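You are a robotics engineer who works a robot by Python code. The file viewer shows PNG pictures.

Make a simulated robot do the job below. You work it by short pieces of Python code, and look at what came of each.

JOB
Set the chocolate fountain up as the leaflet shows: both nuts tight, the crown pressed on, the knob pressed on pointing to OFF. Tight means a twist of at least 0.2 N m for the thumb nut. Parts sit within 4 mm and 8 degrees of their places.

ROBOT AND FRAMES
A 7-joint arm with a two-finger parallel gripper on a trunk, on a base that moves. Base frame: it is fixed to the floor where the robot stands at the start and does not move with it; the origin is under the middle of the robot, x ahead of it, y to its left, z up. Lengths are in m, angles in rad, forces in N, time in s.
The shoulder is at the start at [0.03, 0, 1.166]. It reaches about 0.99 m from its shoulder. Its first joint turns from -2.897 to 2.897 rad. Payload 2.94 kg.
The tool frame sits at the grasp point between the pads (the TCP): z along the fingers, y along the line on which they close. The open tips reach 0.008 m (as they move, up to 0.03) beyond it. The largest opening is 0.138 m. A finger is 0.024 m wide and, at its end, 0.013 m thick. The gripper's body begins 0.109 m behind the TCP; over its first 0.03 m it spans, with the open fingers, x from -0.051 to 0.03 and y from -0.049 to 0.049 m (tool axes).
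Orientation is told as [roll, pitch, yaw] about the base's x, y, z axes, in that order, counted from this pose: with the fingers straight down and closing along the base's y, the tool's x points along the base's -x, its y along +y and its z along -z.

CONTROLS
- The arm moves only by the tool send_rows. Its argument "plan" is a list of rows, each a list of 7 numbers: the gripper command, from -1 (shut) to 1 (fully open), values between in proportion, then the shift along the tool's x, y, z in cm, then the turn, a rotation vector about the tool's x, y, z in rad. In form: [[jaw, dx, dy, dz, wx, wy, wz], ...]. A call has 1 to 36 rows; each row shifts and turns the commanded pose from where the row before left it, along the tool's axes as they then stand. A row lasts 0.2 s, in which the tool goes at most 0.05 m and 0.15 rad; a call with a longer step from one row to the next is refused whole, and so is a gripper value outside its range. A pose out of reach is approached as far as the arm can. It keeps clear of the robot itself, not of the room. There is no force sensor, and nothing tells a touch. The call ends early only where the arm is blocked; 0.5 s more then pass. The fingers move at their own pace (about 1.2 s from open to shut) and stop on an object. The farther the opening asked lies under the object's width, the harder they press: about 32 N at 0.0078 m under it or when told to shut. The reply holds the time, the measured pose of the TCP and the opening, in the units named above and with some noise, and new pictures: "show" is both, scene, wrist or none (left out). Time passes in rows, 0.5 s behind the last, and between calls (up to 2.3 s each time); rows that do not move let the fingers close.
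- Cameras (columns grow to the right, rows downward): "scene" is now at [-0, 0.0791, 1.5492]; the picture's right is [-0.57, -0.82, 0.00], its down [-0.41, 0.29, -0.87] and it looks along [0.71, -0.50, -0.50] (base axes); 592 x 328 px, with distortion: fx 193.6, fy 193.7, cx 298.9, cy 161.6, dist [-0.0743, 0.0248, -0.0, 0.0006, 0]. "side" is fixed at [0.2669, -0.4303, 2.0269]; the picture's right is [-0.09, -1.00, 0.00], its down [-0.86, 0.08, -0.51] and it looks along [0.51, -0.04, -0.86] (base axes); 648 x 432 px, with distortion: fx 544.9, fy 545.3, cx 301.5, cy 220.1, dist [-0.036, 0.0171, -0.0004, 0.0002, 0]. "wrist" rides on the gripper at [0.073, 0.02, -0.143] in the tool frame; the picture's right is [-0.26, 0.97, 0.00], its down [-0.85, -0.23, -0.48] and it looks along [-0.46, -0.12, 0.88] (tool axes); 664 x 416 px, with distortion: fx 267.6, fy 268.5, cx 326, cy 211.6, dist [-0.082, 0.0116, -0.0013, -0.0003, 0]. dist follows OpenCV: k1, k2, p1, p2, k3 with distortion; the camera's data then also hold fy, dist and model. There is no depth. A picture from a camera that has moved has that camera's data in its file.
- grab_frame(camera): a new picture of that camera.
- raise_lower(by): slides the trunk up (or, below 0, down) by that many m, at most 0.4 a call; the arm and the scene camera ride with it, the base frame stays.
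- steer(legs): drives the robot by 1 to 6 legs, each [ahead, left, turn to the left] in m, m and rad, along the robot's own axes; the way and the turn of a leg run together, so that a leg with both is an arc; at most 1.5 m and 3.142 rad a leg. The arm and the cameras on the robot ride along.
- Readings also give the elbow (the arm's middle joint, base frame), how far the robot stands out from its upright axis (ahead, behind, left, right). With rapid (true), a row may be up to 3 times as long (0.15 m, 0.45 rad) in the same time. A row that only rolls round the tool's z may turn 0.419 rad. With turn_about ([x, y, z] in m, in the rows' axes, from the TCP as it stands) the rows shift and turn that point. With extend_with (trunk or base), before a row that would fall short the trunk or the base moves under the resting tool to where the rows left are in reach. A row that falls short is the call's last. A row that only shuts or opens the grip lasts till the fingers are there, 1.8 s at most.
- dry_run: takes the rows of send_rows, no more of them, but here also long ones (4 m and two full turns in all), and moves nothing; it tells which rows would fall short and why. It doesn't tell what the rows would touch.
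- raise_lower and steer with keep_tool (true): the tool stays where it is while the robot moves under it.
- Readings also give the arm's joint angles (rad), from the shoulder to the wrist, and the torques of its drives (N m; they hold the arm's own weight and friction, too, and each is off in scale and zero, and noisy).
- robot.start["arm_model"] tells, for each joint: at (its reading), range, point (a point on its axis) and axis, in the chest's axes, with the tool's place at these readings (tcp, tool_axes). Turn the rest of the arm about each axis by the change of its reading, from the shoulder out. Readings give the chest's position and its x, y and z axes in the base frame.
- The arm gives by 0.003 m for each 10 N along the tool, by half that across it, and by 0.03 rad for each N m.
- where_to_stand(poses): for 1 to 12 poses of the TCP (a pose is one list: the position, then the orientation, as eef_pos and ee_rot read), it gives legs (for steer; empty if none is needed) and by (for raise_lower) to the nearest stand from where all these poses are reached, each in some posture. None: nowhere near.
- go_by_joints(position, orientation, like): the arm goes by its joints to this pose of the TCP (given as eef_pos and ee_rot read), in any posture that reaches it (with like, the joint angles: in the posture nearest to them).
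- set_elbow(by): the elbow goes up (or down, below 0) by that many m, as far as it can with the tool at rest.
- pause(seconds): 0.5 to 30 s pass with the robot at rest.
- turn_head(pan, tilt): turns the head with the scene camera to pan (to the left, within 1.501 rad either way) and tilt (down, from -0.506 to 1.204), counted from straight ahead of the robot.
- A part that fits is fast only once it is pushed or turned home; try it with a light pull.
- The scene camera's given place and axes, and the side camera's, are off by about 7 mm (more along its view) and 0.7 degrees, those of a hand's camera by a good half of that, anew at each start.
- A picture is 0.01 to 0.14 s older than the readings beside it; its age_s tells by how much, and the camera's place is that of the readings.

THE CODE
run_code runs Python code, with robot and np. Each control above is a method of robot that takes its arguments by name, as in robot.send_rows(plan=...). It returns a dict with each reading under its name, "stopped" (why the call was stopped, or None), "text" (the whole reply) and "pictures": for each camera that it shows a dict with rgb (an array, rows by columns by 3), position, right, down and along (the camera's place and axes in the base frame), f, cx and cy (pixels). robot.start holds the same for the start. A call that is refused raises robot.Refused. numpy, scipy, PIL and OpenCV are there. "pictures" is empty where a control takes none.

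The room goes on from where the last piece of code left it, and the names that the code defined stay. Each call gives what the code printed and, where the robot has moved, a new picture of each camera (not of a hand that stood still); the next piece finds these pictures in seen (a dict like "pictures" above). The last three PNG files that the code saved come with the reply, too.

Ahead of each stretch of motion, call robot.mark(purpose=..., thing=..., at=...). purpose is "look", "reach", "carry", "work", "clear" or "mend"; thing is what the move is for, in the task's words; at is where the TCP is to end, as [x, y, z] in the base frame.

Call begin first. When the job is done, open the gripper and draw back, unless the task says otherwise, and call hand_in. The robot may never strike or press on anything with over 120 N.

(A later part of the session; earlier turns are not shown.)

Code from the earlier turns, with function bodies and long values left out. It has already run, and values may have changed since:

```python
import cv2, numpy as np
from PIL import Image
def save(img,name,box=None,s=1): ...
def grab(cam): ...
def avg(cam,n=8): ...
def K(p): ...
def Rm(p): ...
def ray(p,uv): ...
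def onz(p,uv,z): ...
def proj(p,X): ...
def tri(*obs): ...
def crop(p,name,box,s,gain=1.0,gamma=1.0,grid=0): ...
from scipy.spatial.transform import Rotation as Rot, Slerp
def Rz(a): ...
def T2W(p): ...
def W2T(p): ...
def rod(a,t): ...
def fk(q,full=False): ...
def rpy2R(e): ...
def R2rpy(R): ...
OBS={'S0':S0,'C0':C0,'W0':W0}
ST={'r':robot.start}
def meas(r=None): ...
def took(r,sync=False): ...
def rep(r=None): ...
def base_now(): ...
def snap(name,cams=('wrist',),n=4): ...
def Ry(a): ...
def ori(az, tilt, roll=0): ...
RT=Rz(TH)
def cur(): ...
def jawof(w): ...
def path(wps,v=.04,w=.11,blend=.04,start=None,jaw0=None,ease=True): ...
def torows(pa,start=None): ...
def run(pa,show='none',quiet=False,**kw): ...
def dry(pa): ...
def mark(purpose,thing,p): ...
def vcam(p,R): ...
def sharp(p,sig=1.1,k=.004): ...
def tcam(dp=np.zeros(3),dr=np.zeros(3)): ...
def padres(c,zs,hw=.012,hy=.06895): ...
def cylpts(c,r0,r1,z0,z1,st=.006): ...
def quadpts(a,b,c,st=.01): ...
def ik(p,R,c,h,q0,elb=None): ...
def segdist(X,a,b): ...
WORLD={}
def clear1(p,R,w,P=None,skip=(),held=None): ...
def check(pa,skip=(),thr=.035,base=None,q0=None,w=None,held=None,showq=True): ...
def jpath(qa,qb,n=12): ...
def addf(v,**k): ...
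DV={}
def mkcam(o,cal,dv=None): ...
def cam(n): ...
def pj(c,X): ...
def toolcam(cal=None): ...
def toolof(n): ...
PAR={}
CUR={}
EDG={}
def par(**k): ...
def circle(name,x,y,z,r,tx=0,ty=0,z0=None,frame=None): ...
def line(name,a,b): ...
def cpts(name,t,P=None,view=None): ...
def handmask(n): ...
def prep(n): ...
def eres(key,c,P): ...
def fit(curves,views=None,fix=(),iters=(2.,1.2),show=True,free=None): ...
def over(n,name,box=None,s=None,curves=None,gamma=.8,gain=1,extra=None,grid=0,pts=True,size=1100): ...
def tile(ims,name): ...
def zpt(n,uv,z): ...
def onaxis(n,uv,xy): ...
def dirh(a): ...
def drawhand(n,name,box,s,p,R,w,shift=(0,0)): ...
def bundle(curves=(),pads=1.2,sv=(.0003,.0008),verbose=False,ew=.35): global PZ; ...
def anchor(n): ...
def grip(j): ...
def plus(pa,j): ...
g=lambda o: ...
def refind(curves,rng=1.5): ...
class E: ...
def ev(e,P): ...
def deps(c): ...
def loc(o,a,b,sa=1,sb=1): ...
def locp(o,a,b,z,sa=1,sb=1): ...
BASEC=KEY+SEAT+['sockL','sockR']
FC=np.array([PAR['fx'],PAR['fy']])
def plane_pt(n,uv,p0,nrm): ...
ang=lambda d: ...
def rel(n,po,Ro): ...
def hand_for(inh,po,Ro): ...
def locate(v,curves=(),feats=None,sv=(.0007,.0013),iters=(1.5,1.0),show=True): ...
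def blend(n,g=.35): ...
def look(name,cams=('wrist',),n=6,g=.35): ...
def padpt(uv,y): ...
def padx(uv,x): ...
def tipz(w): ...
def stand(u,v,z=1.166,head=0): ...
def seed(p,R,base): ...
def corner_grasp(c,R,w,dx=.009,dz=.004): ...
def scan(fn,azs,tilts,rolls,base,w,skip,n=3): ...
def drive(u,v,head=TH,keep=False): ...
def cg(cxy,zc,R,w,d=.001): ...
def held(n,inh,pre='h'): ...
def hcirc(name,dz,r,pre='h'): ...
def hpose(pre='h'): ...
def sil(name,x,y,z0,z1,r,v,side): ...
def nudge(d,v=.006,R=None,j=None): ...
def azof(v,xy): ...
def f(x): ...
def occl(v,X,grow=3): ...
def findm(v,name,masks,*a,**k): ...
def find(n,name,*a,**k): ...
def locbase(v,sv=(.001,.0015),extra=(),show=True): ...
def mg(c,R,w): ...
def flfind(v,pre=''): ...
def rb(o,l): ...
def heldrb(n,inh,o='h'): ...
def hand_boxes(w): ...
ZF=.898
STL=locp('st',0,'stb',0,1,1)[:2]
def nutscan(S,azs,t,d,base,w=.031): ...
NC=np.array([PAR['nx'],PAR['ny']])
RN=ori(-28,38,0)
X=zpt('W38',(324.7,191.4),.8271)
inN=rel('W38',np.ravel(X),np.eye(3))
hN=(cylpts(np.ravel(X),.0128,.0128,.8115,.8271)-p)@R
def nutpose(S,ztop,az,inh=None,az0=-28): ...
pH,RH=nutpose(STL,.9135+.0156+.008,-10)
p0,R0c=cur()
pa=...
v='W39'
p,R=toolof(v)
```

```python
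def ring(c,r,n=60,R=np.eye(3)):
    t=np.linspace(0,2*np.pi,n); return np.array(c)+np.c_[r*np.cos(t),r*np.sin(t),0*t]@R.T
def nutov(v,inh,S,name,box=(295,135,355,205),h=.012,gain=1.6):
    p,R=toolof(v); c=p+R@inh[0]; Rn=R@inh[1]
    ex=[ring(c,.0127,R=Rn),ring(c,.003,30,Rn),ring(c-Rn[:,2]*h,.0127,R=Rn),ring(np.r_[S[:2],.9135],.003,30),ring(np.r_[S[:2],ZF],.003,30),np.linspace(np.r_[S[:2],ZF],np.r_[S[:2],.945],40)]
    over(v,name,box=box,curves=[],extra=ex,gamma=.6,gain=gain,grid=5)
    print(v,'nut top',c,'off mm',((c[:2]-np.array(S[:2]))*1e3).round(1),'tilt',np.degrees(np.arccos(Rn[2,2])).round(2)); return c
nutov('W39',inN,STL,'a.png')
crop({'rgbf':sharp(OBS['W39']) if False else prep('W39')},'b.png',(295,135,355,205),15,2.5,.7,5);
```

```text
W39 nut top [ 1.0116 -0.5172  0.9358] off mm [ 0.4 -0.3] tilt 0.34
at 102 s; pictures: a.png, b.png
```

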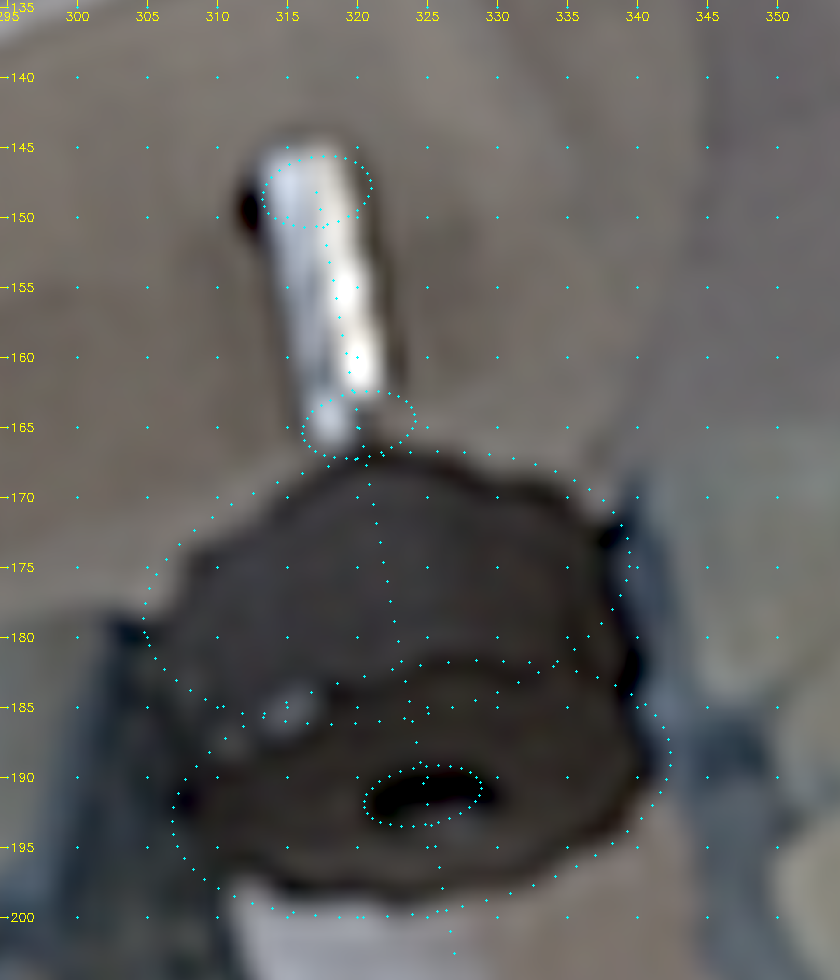

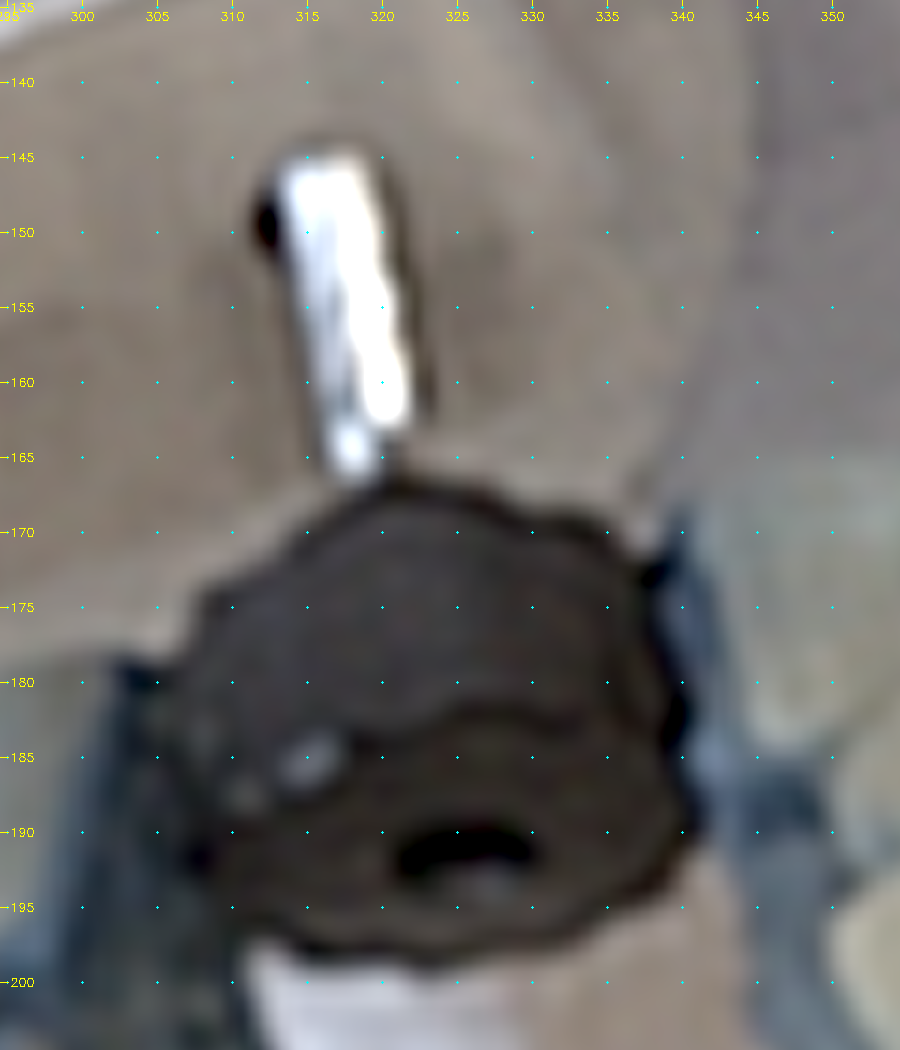

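```python
def tau(n=1): return np.array(ST['r'][[k for k in ST['r'] if 'torq' in k][0]])
def loc39(v,rng=2.5):
    DV[v]=DV[LASTV[0]].copy()
    find(v,'Brim',rng,pol=0,thr=3)
    for k in ['seatLB','seatLF']: find(v,k,rng,pol=1,thr=.12,mode='ridge',wt=.7)
    for k in ['sockR','sockL']: find(v,k,rng,pol=1,thr=.6)
    for k in [k for k in EDG if k[0]==v and len(EDG[k]['d'])<6]: del EDG[k]
    locate(v,['Brim']+BASEC,sv=(.002,.003),iters=(1.5,1)); LASTV[0]=v
    p,R=toolof(v); print('  tool',p,'tool-cmd',((p-cur()[0])*1e3).round(1),(Rot.from_matrix(R@cur()[1].T).as_rotvec()*1e3).round(1))
LASTV=['W39']
run(nudge([-.0005,-.0002,-.0085],v=.004)); look('40',g=0); loc39('W40')
nutov('W40',inN,STL,'a.png');
```

```text
t 103.6 stopped None tcp(T) [ 0.9981 -0.514   0.9475] err mm [ 2.2 -0.3  0.3] rad [-0.    -0.002  0.005] w 0.0252 
  q [0.009, 0.859, 0.0, 1.466, -0.552, 0.185, 0.67] tau [0.11, -20.19, 0.29, -6.98, -0.07, -0.59, -0.03] chest [ 0.2303 -0.4815  1.1678] elbow [ 0.5545 -0.4832  1.3815]
W40 tool [ 0.9987 -0.5139  0.9477] tool-cmd [ 2.8 -0.2  0.4] [ 2.  -1.8  4.1]
W40 dv [-1.4  2.5  3.   0.9  1.8  1.2] Brim:52,0.50 seatLF:32,0.45 seatLB:52,0.53 sockR:51,0.22
  tool [ 0.9973 -0.5112  0.9504] tool-cmd [1.4 2.5 3.2] [ 2.9 -0.1  5.3]
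W40 nut top [ 1.0121 -0.5145  0.9318] off mm [0.9 2.4] tilt 0.46
at 104 s; pictures: scene, wrist, side, a.png
```

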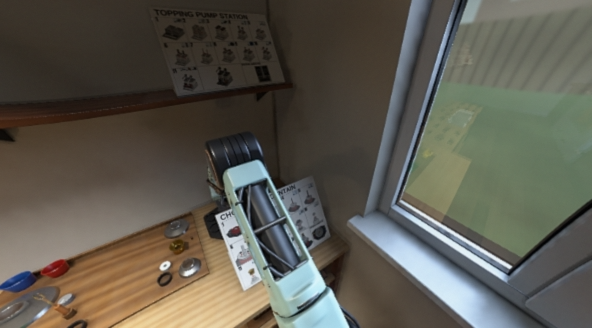

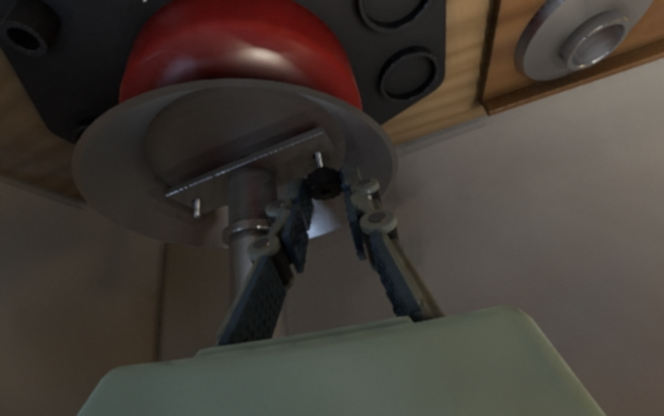

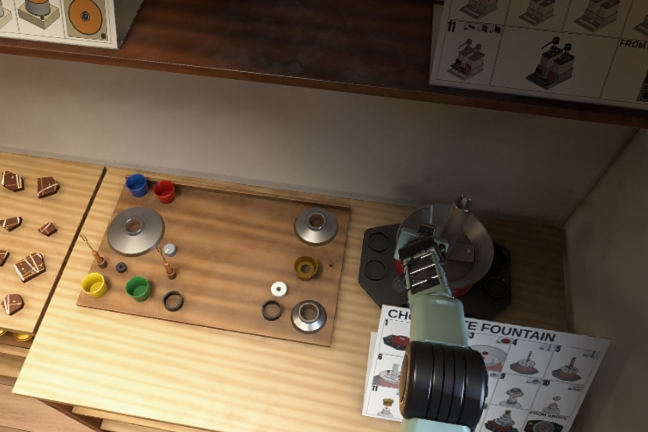

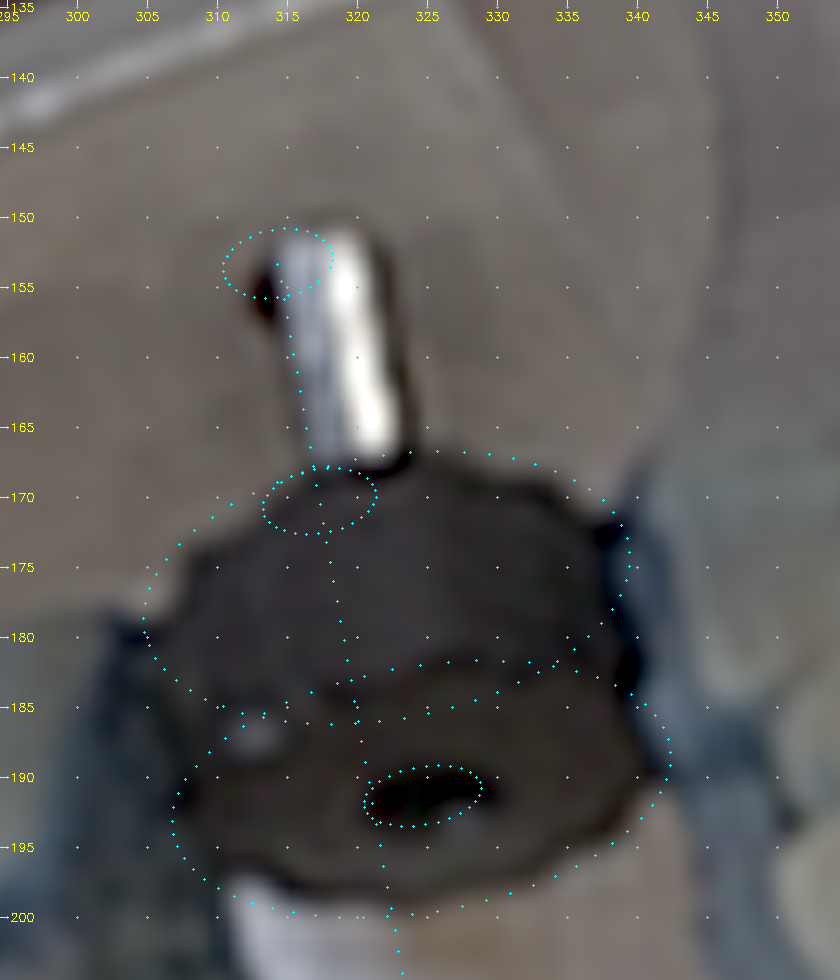

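```python
def locF(v,rng=6,show=True):
    best=None
    for x0 in [np.zeros(6),DV[LASTV[0]].copy(),np.array([0,.0015,0,0,0,0]),np.array([0,-.0015,0,0,0,0])]:
        DV[v]=x0
        find(v,'Brim',rng,pol=0,thr=3)
        for k in ['seatLB','seatLF','seatRF','seatRB']:
            findm(v,k,[occl(v,np.vstack([WORLD['bowl'],cylpts(FC,.098,.098,.812,.85)]))],rng-1,pol=1,thr=.12,mode='ridge',wt=.7)
        for k in ['sockR','sockL']: find(v,k,rng-1,pol=1,thr=.6)
        for k in [k for k in EDG if k[0]==v and len(EDG[k]['d'])<6]: del EDG[k]
        locate(v,['Brim']+BASEC,sv=(.002,.003),iters=(3,1.5,1),show=False)
        sc=sum(np.sum(np.exp(-(eres(k,cam(v),PAR)/.4)**2)) for k in EDG if k[0]==v and k[1] in ['Brim']+BASEC and len(EDG[k]['d']))
        if best is None or sc>best[0]: best=(sc,DV[v].copy(),{k:EDG[k] for k in EDG if k[0]==v})
        for k in [k for k in EDG if k[0]==v]: del EDG[k]
    DV[v]=best[1]; EDG.update(best[2]); LASTV[0]=v
    locate(v,['Brim']+BASEC,sv=(.002,.003),iters=(1,),show=show)
    p,R=toolof(v); print('  score %.0f tool'%best[0],p,'tool-cmd',((p-W2T(OBS[v]['cmd'][0]))*1e3).round(1),(Rot.from_matrix(R@(RT.T@OBS[v]['cmd'][1]).T).as_rotvec()*1e3).round(1))
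LASTV=['W39']
for k in [k for k in EDG if k[0]=='W40']: del EDG[k]
locF('W40'); nutov('W40',inN,STL,'a.png');
```

```text
W40 dv [-1.2  0.1 -0.  -1.1 -1.1 -1.4] Brim:60,0.12 seatLF:43,0.37 seatLB:99,0.40 sockR:52,0.27
  score 146 tool [ 0.9975 -0.5141  0.9478] tool-cmd [ 1.6 -0.5  0.6] [ 0.9 -3.   2.7]
W40 nut top [ 1.0124 -0.5175  0.9292] off mm [ 1.2 -0.6] tilt 0.51
at 104 s; pictures: a.png
```

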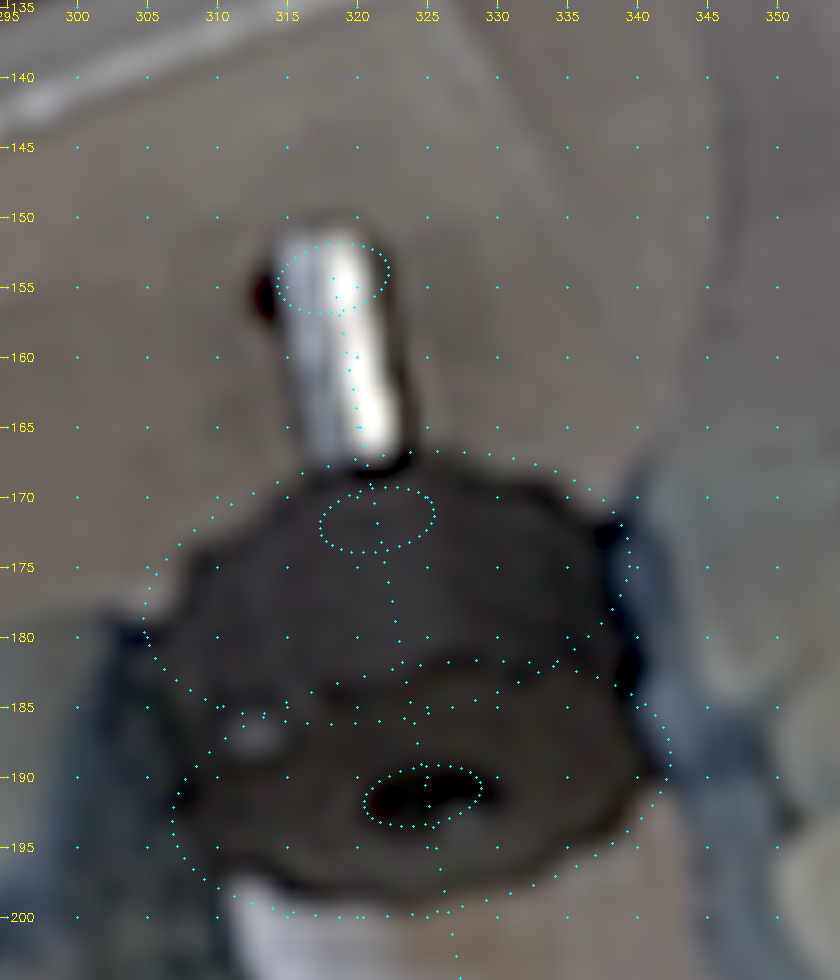

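```python
p,R=cur()
run(path([(p+[-.0015,.0001,-.001],R,-1,.003),(p+[-.0015,.0001,-.0075],R,-1,.003)])); look('41',g=0); locF('W41')
nutov('W41',inN,STL,'a.png');
```

```text
t 104.8 stopped None tcp(T) [ 0.9978 -0.5146  0.9475] err mm [ 3.4 -1.1  7.8] rad [ 0.001 -0.014  0.006] w 0.0252 
  q [-0.009, 0.86, -0.026, 1.48, -0.552, 0.155, 0.684] tau [-0.25, -13.72, 0.49, -2.52, 0.12, 0.63, -0.04] chest [ 0.2295 -0.4804  1.1674] elbow [ 0.5542 -0.4788  1.3767]
W41 tool [ 0.9974 -0.5145  0.9467] tool-cmd [ 3. -1.  7.] [ -1.8 -13.9   5.1]
W41 dv [-0.7  0.6 -0.2  1.5  0.6 -2.2] Brim:58,0.11 seatLF:43,0.26 seatLB:98,0.31 seatRF:8,0.59 sockR:50,0.26
  score 149 tool [ 0.9966 -0.5141  0.9464] tool-cmd [ 2.2 -0.6  6.6] [ -0.3 -13.3   3. ]
W41 nut top [ 1.0117 -0.5175  0.9279] off mm [ 0.5 -0.7] tilt 1.05
at 105 s; pictures: scene, wrist, side, a.png
```

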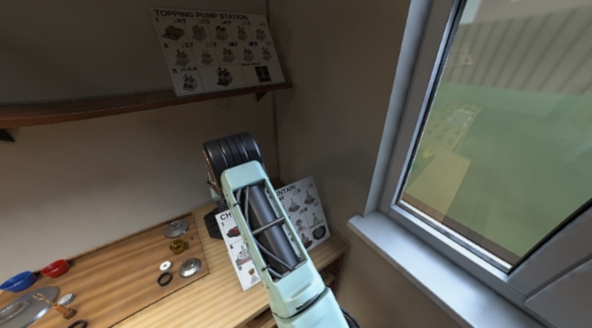

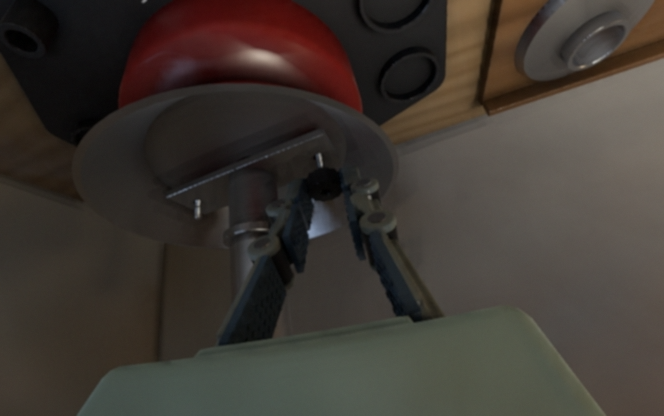

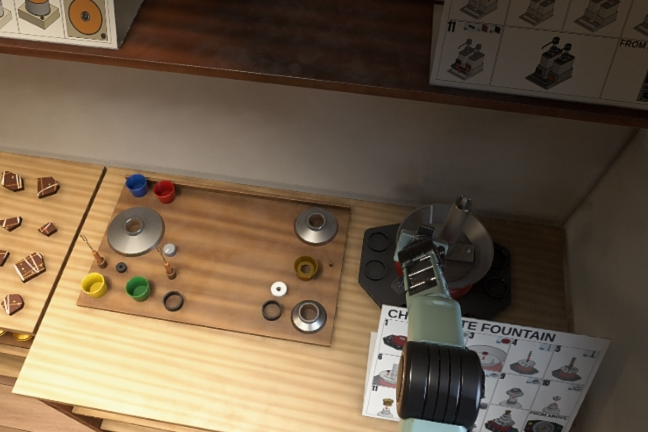

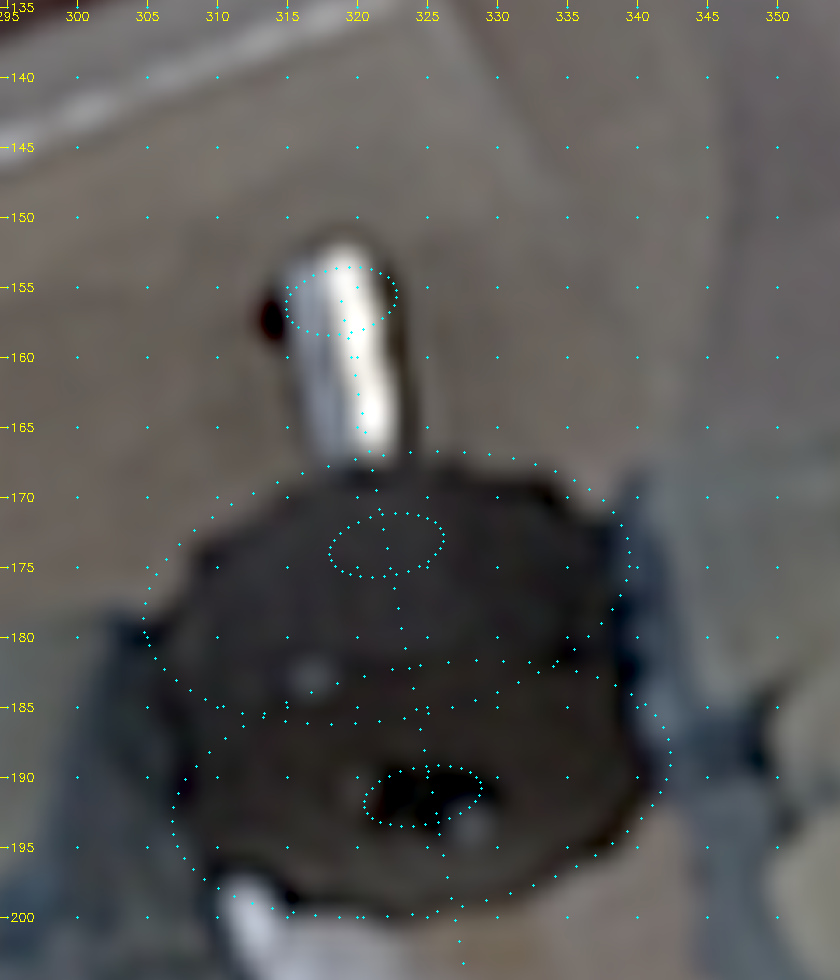

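```python
ims=[crop({'rgbf':prep(v)},None,(298,142,350,206),11,3.2,.8,5) for v in ['W40','W41']]
tile(ims,'a.png')
snap('41b',('wrist',),16)
crop({'rgbf':prep('W41b')},'b.png',(298,142,350,206),16,4.0,.9,5);
print([k for k in OBS])
```

```text
['S0', 'C0', 'W0', 'W1', 'C1', 'W2', 'S2', 'W3', 'W4', 'S4', 'W5', 'S5', 'C5', 'W6', 'S6', 'W7', 'W7b', 'W8', 'S8', 'W9', 'S9', 'W10', 'S10', 'W11', 'S11', 'W12', 'S12', 'W13', 'W14', 'W15', 'W16', 'W17', 'W18', 'W19', 'S19', 'W20', 'W21', 'W22', 'W23', 'W24', 'S24', 'W25', 'S25', 'C25', 'W26', 'S26', 'W27', 'S27', 'W28', 'W29', 'W30', 'S30', 'W31', 'S31', 'W32', 'W33', 'S33', 'W34', 'W35', 'W36', 'S36', 'W37', 'W38', 'W39', 'W40', 'W41', 'W41b']
at 105 s; pictures: a.png, b.png
```

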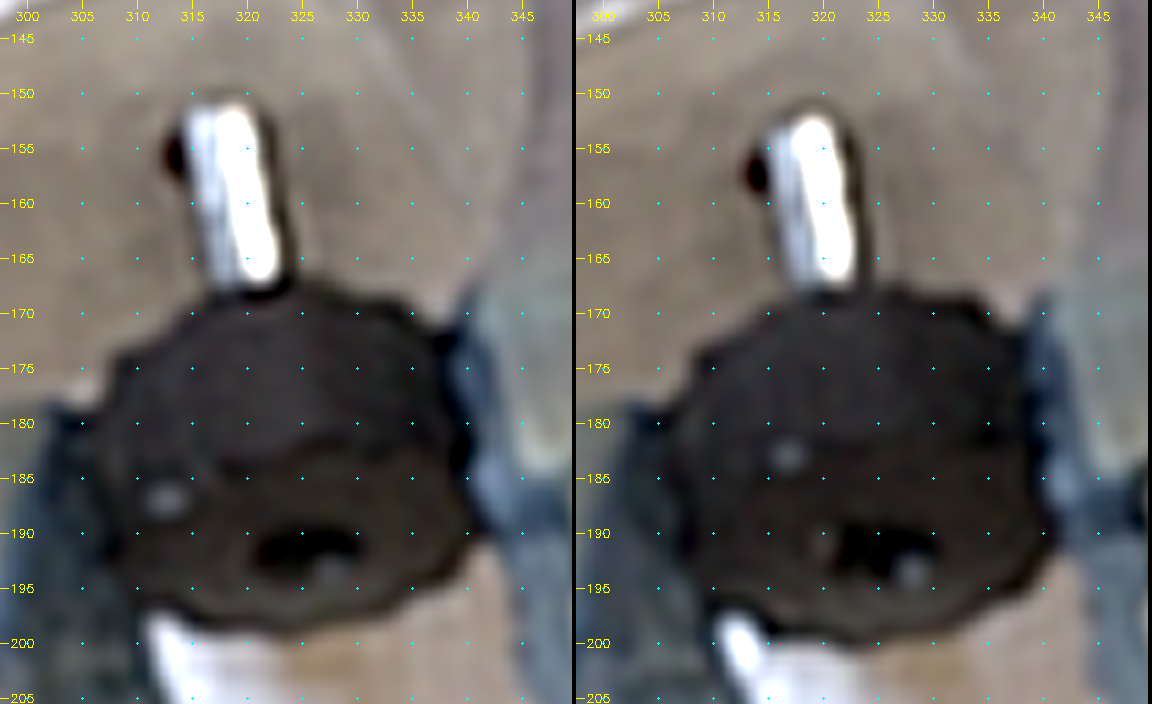

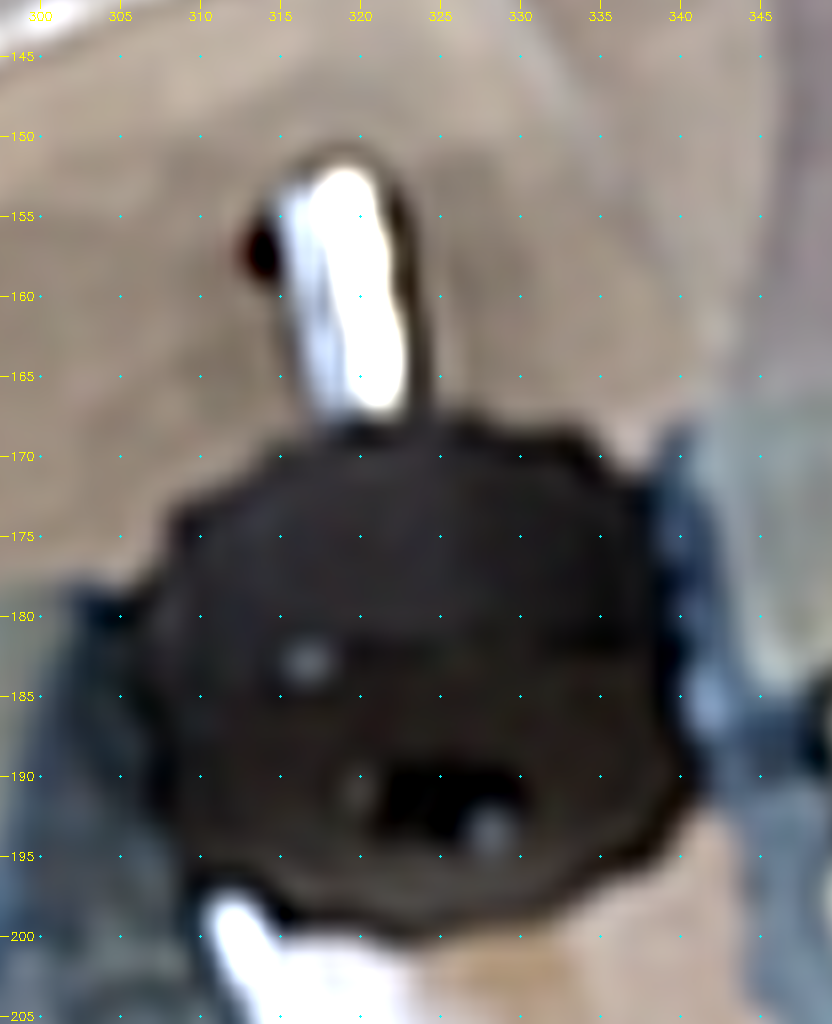

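```python
ims=[cv2.resize(np.clip(OBS[v]['rgbf'],0,255).astype(np.uint8),(442,277)) for v in ['W0','W1','W2','W3','W4','W5']]
Image.fromarray(np.vstack([np.hstack(ims[:3]),np.hstack(ims[3:])])).save('a.png')
ims=[]
for v in ['W5','W8','W13','W14','W15','W16','W17','W21','W22','W27','W28','W36']:
    c=cam(v); uv=np.ravel(pj(c,np.array([[NC[0],NC[1],.820]]))); d=np.array([NC[0],NC[1],.82])-c['position']
    el=np.degrees(np.arcsin(-d[2]/np.linalg.norm(d))); print(v,uv.round(),'el %.0f dist %.3f'%(el,np.linalg.norm(d)))
    if 25<uv[0]<640 and 25<uv[1]<390:
        b=(int(uv[0])-20,int(uv[1])-20,int(uv[0])+20,int(uv[1])+20); ims.append(crop({'rgbf':prep(v)},None,b,8,1.8,.7))
while len(ims)%4: ims.append(ims[0]*0)
Image.fromarray(np.vstack([np.hstack(ims[i:i+4]) for i in range(0,len(ims),4)])).save('b.png')
```

```text
W5 [310. 128.] el 69 dist 0.455
W8 [227. 108.] el 72 dist 0.446
W13 [257.  94.] el 67 dist 0.413
W14 [169. 186.] el 40 dist 0.506
W15 [111. 246.] el 23 dist 0.413
W16 [ 90. 280.] el 17 dist 0.390
W17 [209.  52.] el 62 dist 0.434
W21 [403.  35.] el 59 dist 0.398
W22 [413.  23.] el 59 dist 0.357
W27 [245. 168.] el 29 dist 0.425
W28 [229. 180.] el 27 dist 0.362
W36 [319. 142.] el 39 dist 0.225
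at 105 s; pictures: a.png, b.png
```

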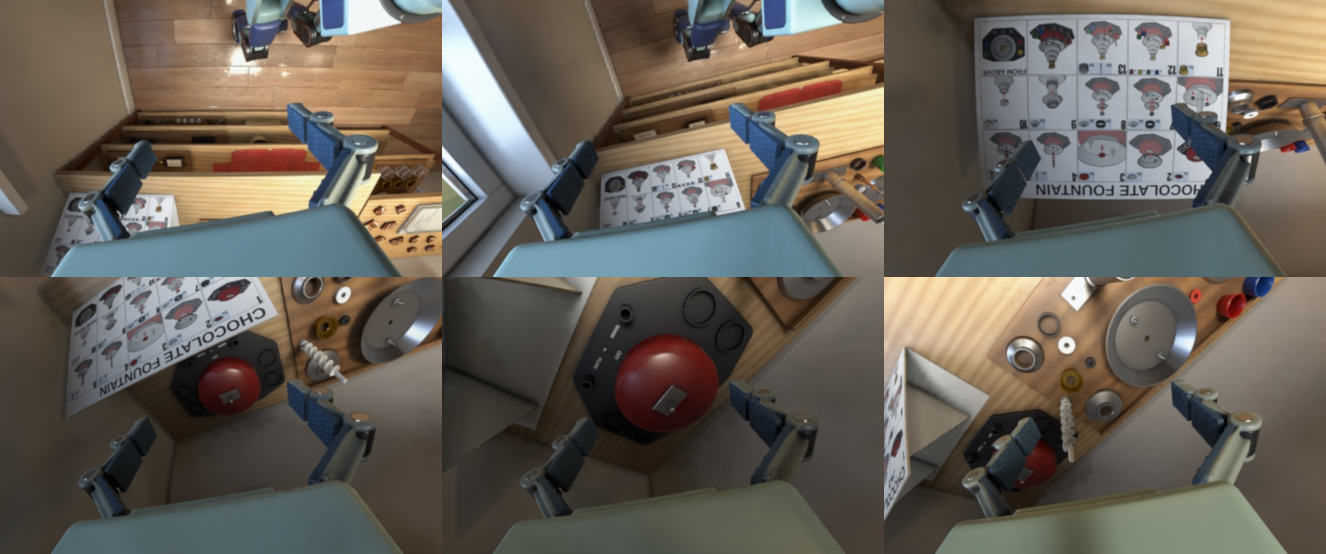

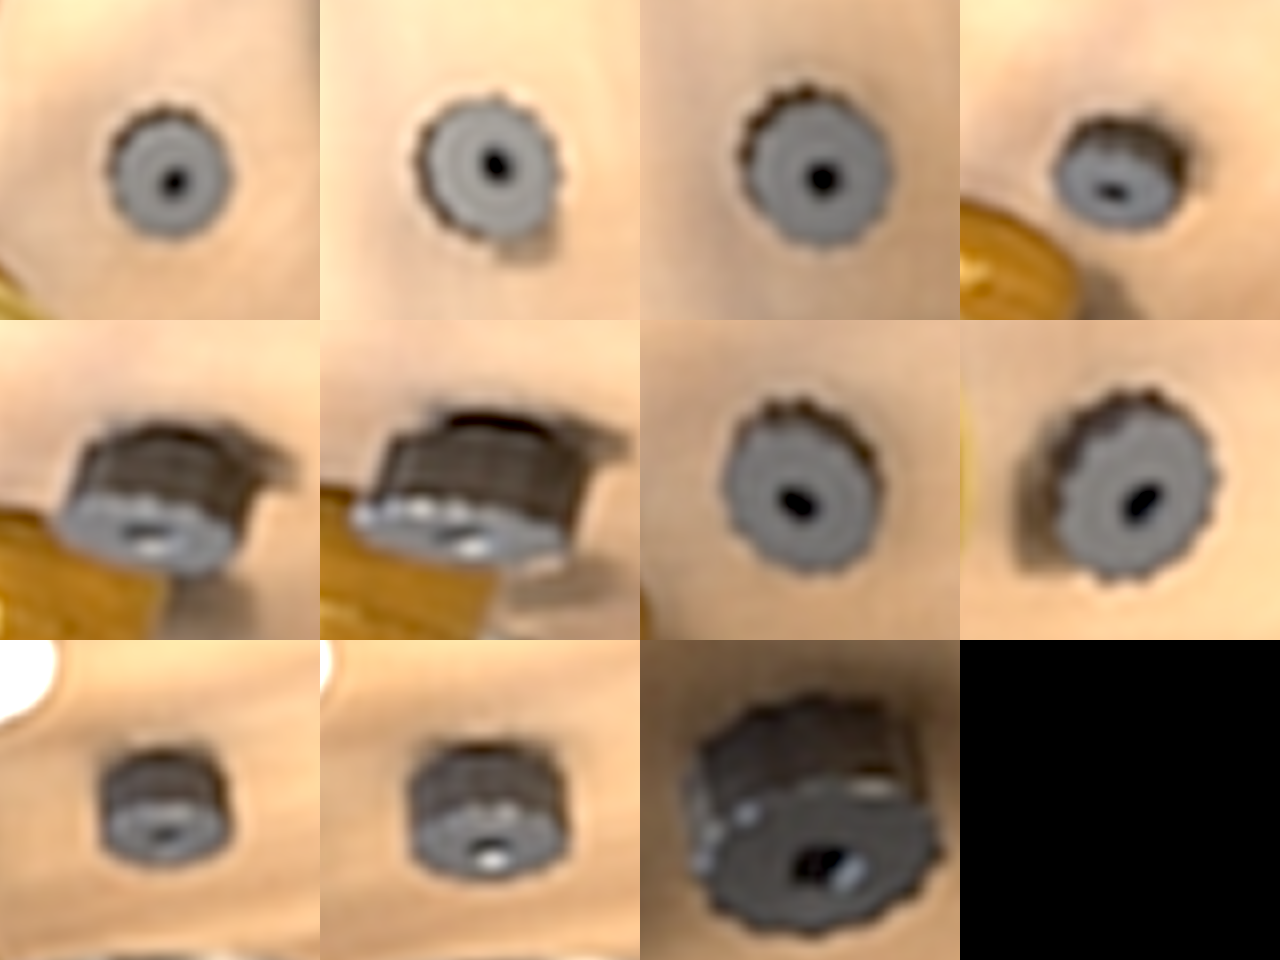

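```python
def cone(S,z0,z1,a0,a1,j,inh=None,n=None,tilt=38):
    inh=inh or inN; n=n or max(2,int(abs(a1-a0)/4)); out=[]
    for a,z in zip(np.linspace(a0,a1,n+1)[1:],np.linspace(z0,z1,n+1)[1:]):
        R=ori(a,tilt,0); out.append((np.r_[S[:2],z]-R@inh[0],R,j))
    return out
SL=np.array([1.0108,-.5170])
p,R=cur(); print('cmd nut',p+R@inN[0])
p1,R1=nutpose(SL,.9252,-10)
pa=path([(p1,R1,-1,.004)]+cone(SL,.9252,.9245,-10,-62,-1),w=.10)
check(pa,skip=('studs',),w=.025,thr=.015); print(dry(pa))
mark('work','thumb nut',pa[-1][0])
run(pa); look('42',g=0); locF('W42')
nutov('W42',inN,STL,'a.png');
```

```text
cmd nut [ 1.0092 -0.517   0.9211]
rows 12 ik err 0.0000 reach 0.678 q [-0.36  1.22 -0.46  0.82 -0.26  0.97  1.44] {'tube': (10, 'k1', 0), 'flange': (12, 'tip', 0), 'bowl': (14, 'tip', 0)}
every row is in reach
t 107.5 stopped None tcp(T) [ 1.0059 -0.5045  0.9428] err mm [ 1.5 -1.3 -0.3] rad [ 0.002  0.004 -0.002] w 0.0252 
  q [-0.354, 1.222, -0.45, 0.81, -0.258, 0.977, 1.438] tau [-1.65, -23.57, -2.2, -7.61, -0.25, -0.51, -0.02] chest [ 0.2307 -0.4805  1.1676] elbow [ 0.593  -0.3739  1.2625]
W42 tool [ 1.0061 -0.5052  0.9433] tool-cmd [ 1.7 -2.   0.1] [ 2.3  4.8 -2.3]
W42 dv [-0.9  0.5 -0.8 -1.8  0.4  2.6] Brim:50,0.12 seatLF:8,0.79 seatLB:43,0.33 sockL:42,0.29 sockR:19,0.41
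  score 94 tool [ 1.0056 -0.5047  0.9427] tool-cmd [ 1.2 -1.5 -0.5] [0.5 5.2 0.3]
W42 nut top [ 1.0119 -0.5185  0.924 ] off mm [ 0.7 -1.6] tilt 0.08
at 107 s; pictures: scene, wrist, side, a.png
```

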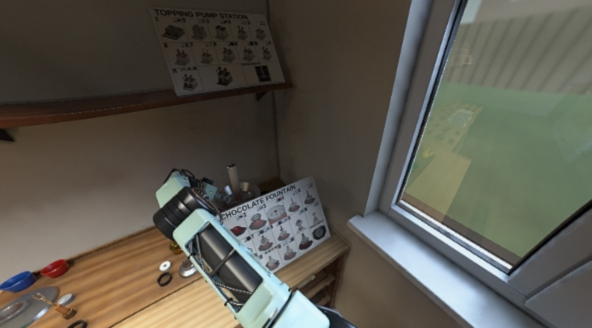

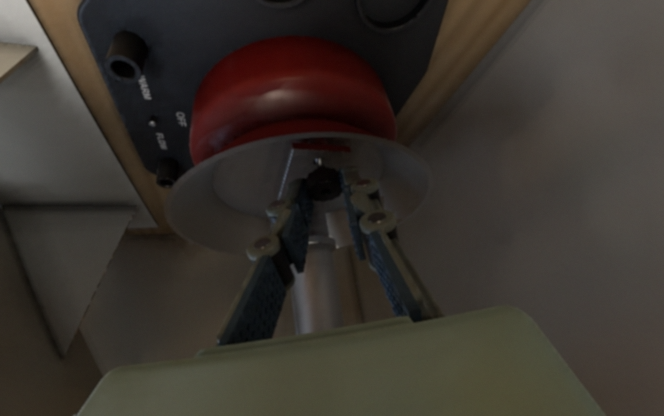

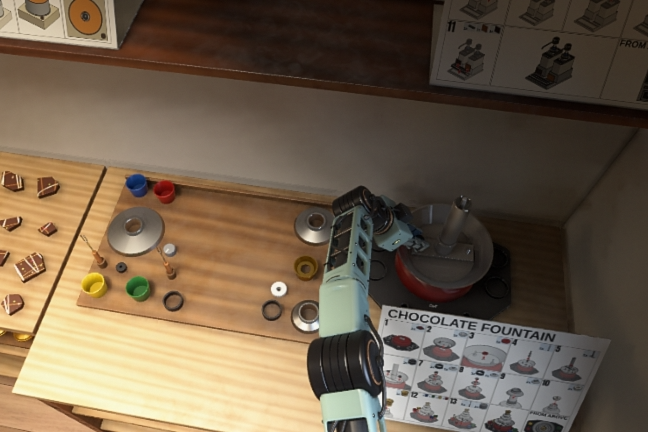

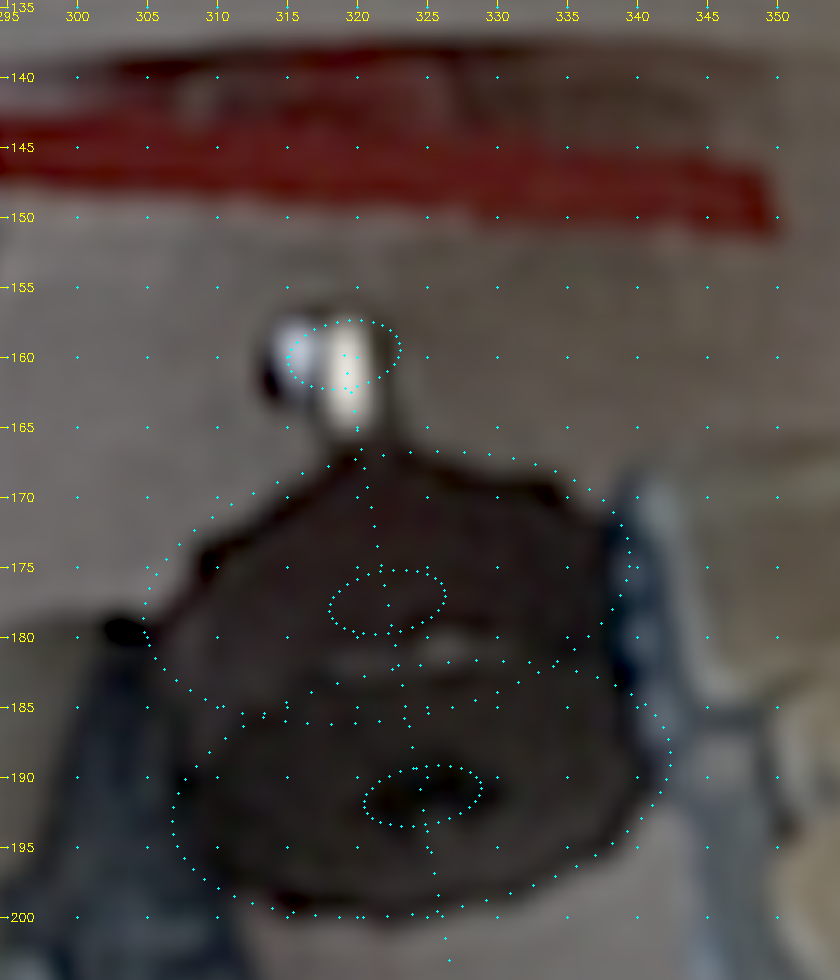

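```python
run(nudge(np.r_[-.0007,.0007,-.0045],v=.003)); look('43',g=0); locF('W43')
nutov('W43',inN,STL,'a.png');
```

```text
t 108.6 stopped None tcp(T) [ 1.0064 -0.5043  0.9384] err mm [ 2.7 -1.7 -0.2] rad [ 0.002  0.002 -0.002] w 0.0252 
  q [-0.354, 1.229, -0.452, 0.813, -0.258, 0.967, 1.443] tau [-1.9, -23.57, -2.0, -8.72, -0.34, -0.59, -0.03] chest [ 0.2307 -0.4805  1.1676] elbow [ 0.5927 -0.3768  1.2613]
W43 tool [ 1.0057 -0.5063  0.9374] tool-cmd [ 2.  -3.8 -1.3] [ 2.5  2.  -0.9]
W43 dv [ 0.6  1.6  0.1 -1.  -0.7 -5.9] Brim:50,0.12 seatLF:10,0.73 seatLB:49,0.24 sockL:44,0.32 sockR:19,0.50
  score 98 tool [ 1.0056 -0.5051  0.9376] tool-cmd [ 1.9 -2.6 -1. ] [ 1.5  1.3 -6.8]
W43 nut top [ 1.0118 -0.5189  0.9189] off mm [ 0.6 -2. ] tilt 0.25
at 109 s; pictures: scene, wrist, side, a.png
```

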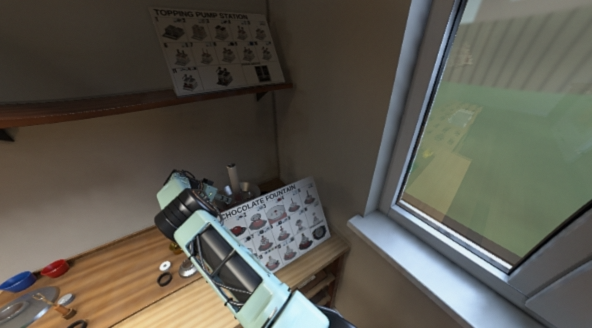

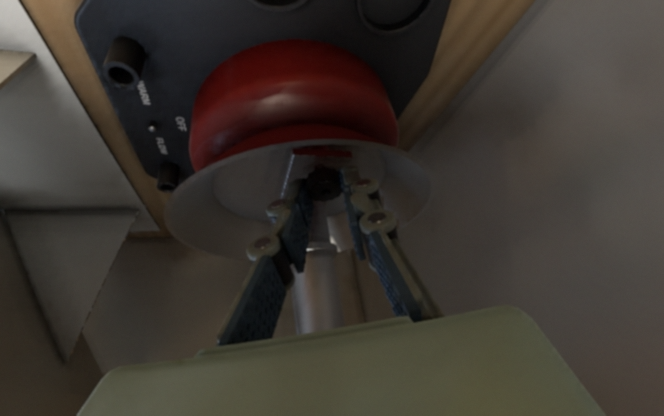

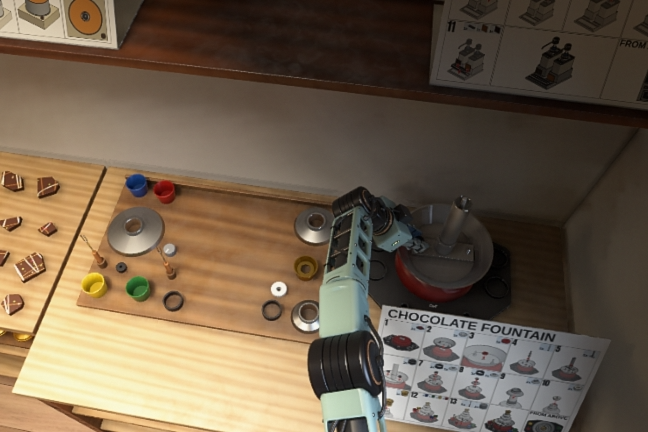

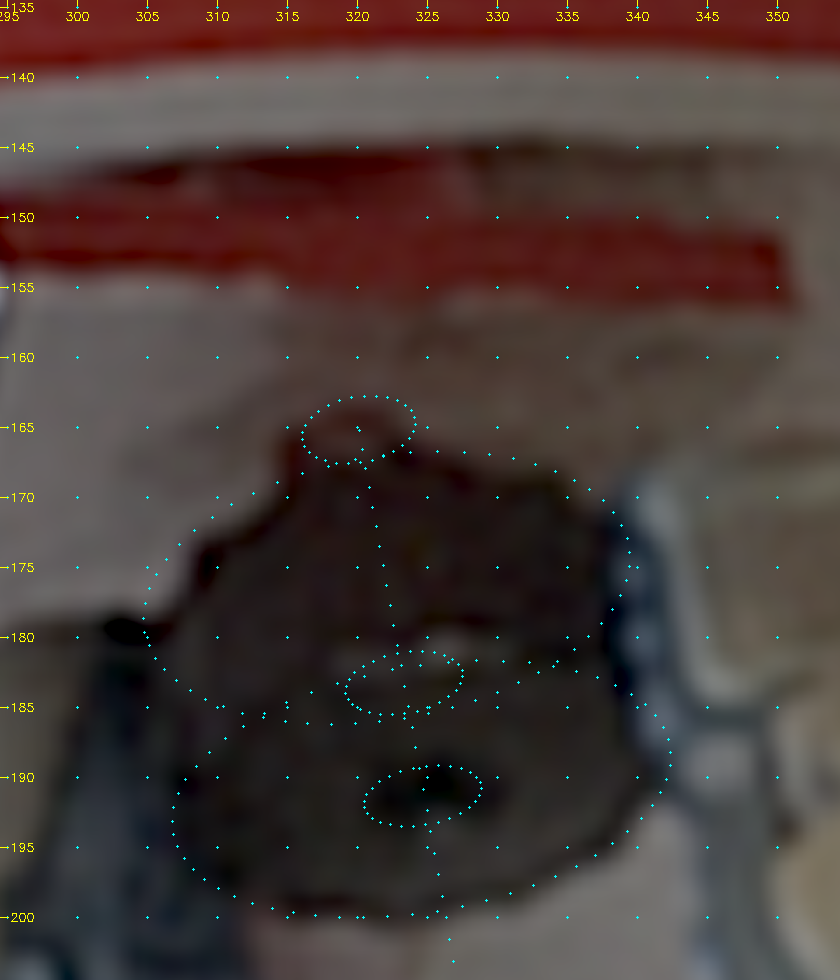

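```python
run(nudge(np.r_[.0012,-.0012,-.0055],v=.003)); look('44',g=0); locF('W44')
nutov('W44',inN,STL,'a.png',gain=2.5);
```

```text
t 109.6 stopped None tcp(T) [ 1.0056 -0.5061  0.9365] err mm [ 0.7 -2.4  3.4] rad [ 0.     0.004 -0.002] w 0.0252 
  q [-0.353, 1.239, -0.452, 0.799, -0.258, 0.974, 1.443] tau [-1.9, -20.19, -0.04, -7.51, 0.49, -1.22, -0.03] chest [ 0.2292 -0.4806  1.1671] elbow [ 0.5944 -0.375   1.2536]
W44 tool [ 1.0052 -0.5051  0.9364] tool-cmd [ 0.3 -1.4  3.3] [ 0.9  4.7 -2.7]
W44 dv [ 1.1 -0.4 -0.7 -0.7 -1.  -5.9] Brim:46,0.20 seatLF:13,0.76 seatLB:48,0.34 sockL:44,0.35 sockR:19,0.56
  score 84 tool [ 1.0056 -0.5059  0.9359] tool-cmd [ 0.7 -2.2  2.8] [ 0.2  3.7 -8.6]
W44 nut top [ 1.0118 -0.5197  0.9173] off mm [ 0.6 -2.8] tilt 0.14
at 110 s; pictures: scene, wrist, side, a.png
```

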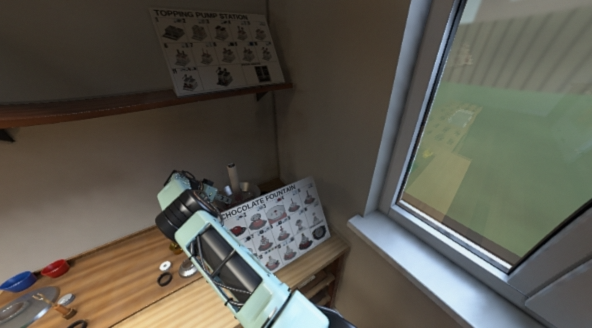

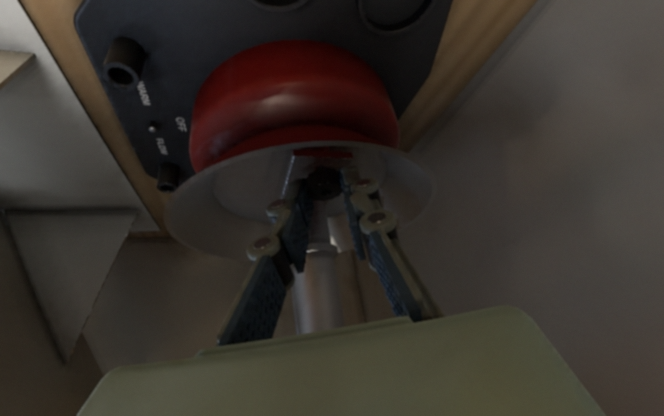

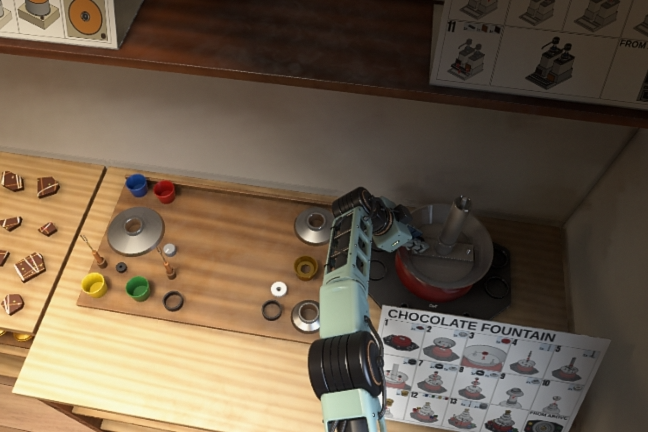

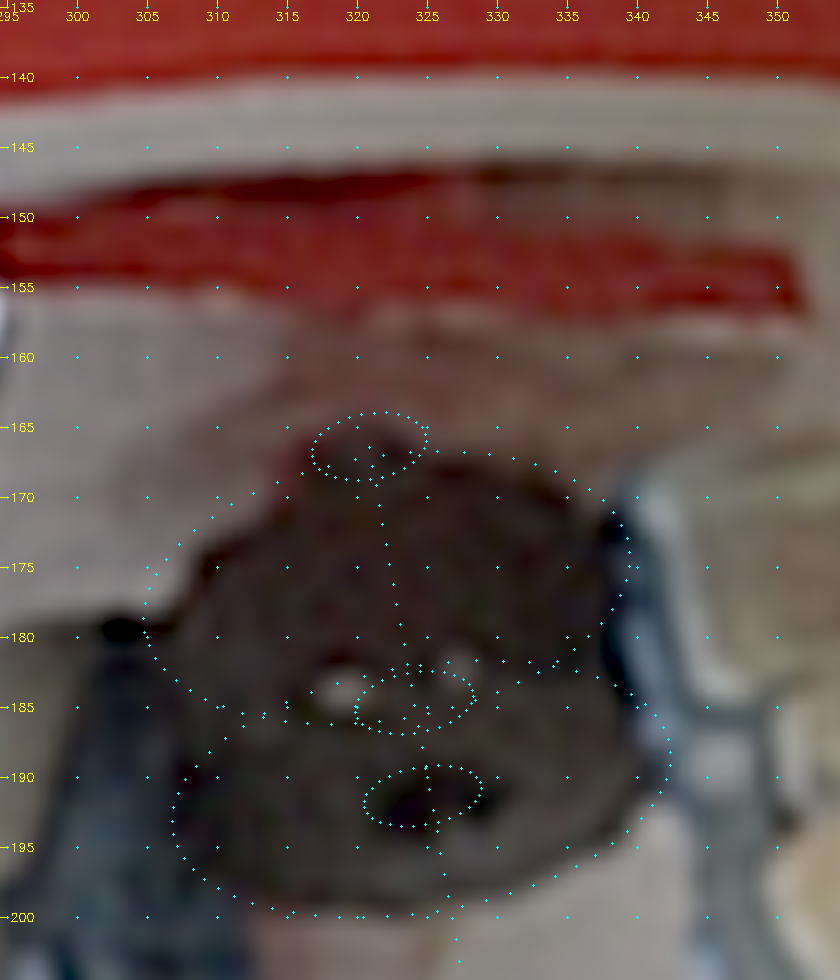

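```python
SL=np.array([1.0107,-.5172]); JO=jawof(.0315)
def stroke(S,a0,a1,z,dz=.001,inh=None,back=True,w=.11,tilt=38):
    inh=inh or inN
    p,R=cur(); pa=[]
    if back:
        ac=np.degrees(np.arctan2(R[1,2],R[0,2])); zc=(p+R@inh[0])[2]
        pa=[(p,R,JO)]+path(cone(S,max(zc,z-.001),z,ac,a0,JO,inh,tilt=tilt),w=.135,jaw0=JO)
        pa=plus(pa,-1); p,R=pa[-1][:2]
    return pa+path(cone(S,z,z-dz,a0,a1,-1,inh,tilt=tilt),w=w,start=(p,R),jaw0=-1)
pa=stroke(SL,-9,-64,.9160)
check(pa,skip=('studs',),thr=.012,w=.0315); print(dry(pa))
mark('work','thumb nut',pa[-1][0])
run(pa); look('45',g=0); locF('W45')
nutov('W45',inN,STL,'a.png',gain=2.5);
```

```text
rows 22 ik err 0.0001 reach 0.685 q [-0.36  1.26 -0.49  0.76 -0.21  1.01  1.46] {'flange': (4, 'tip', 0), 'tube': (6, 'k1', 9), 'bowl': (8, 'tip', 8)}
every row is in reach
t 115.5 stopped None tcp(T) [ 1.0066 -0.5045  0.9339] err mm [ 1.8 -1.3  0.3] rad [-0.     0.002 -0.   ] w 0.0259 
  q [-0.349, 1.264, -0.461, 0.75, -0.244, 1.016, 1.466] tau [0.64, -24.18, -3.12, -7.41, -0.81, -0.15, -0.04] chest [ 0.2298 -0.4802  1.1669] elbow [ 0.5978 -0.3745  1.2458]
W45 tool [ 1.0056 -0.504   0.9324] tool-cmd [ 0.8 -0.8 -1.3] [-0.1  2.8 -1.3]
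W45 dv [ 0.7  0.1  0.3 -3.5 -2.3 -1.2] Brim:57,0.19 seatLF:23,0.54 seatLB:50,0.32 sockL:42,0.38 sockR:15,0.57
  score 97 tool [ 1.0063 -0.5041  0.9333] tool-cmd [ 1.5 -0.9 -0.4] [-3.5  0.5 -2.4]
W45 nut top [ 1.0122 -0.5182  0.9147] off mm [ 1.  -1.4] tilt 0.43
at 115 s; pictures: scene, wrist, side, a.png
```

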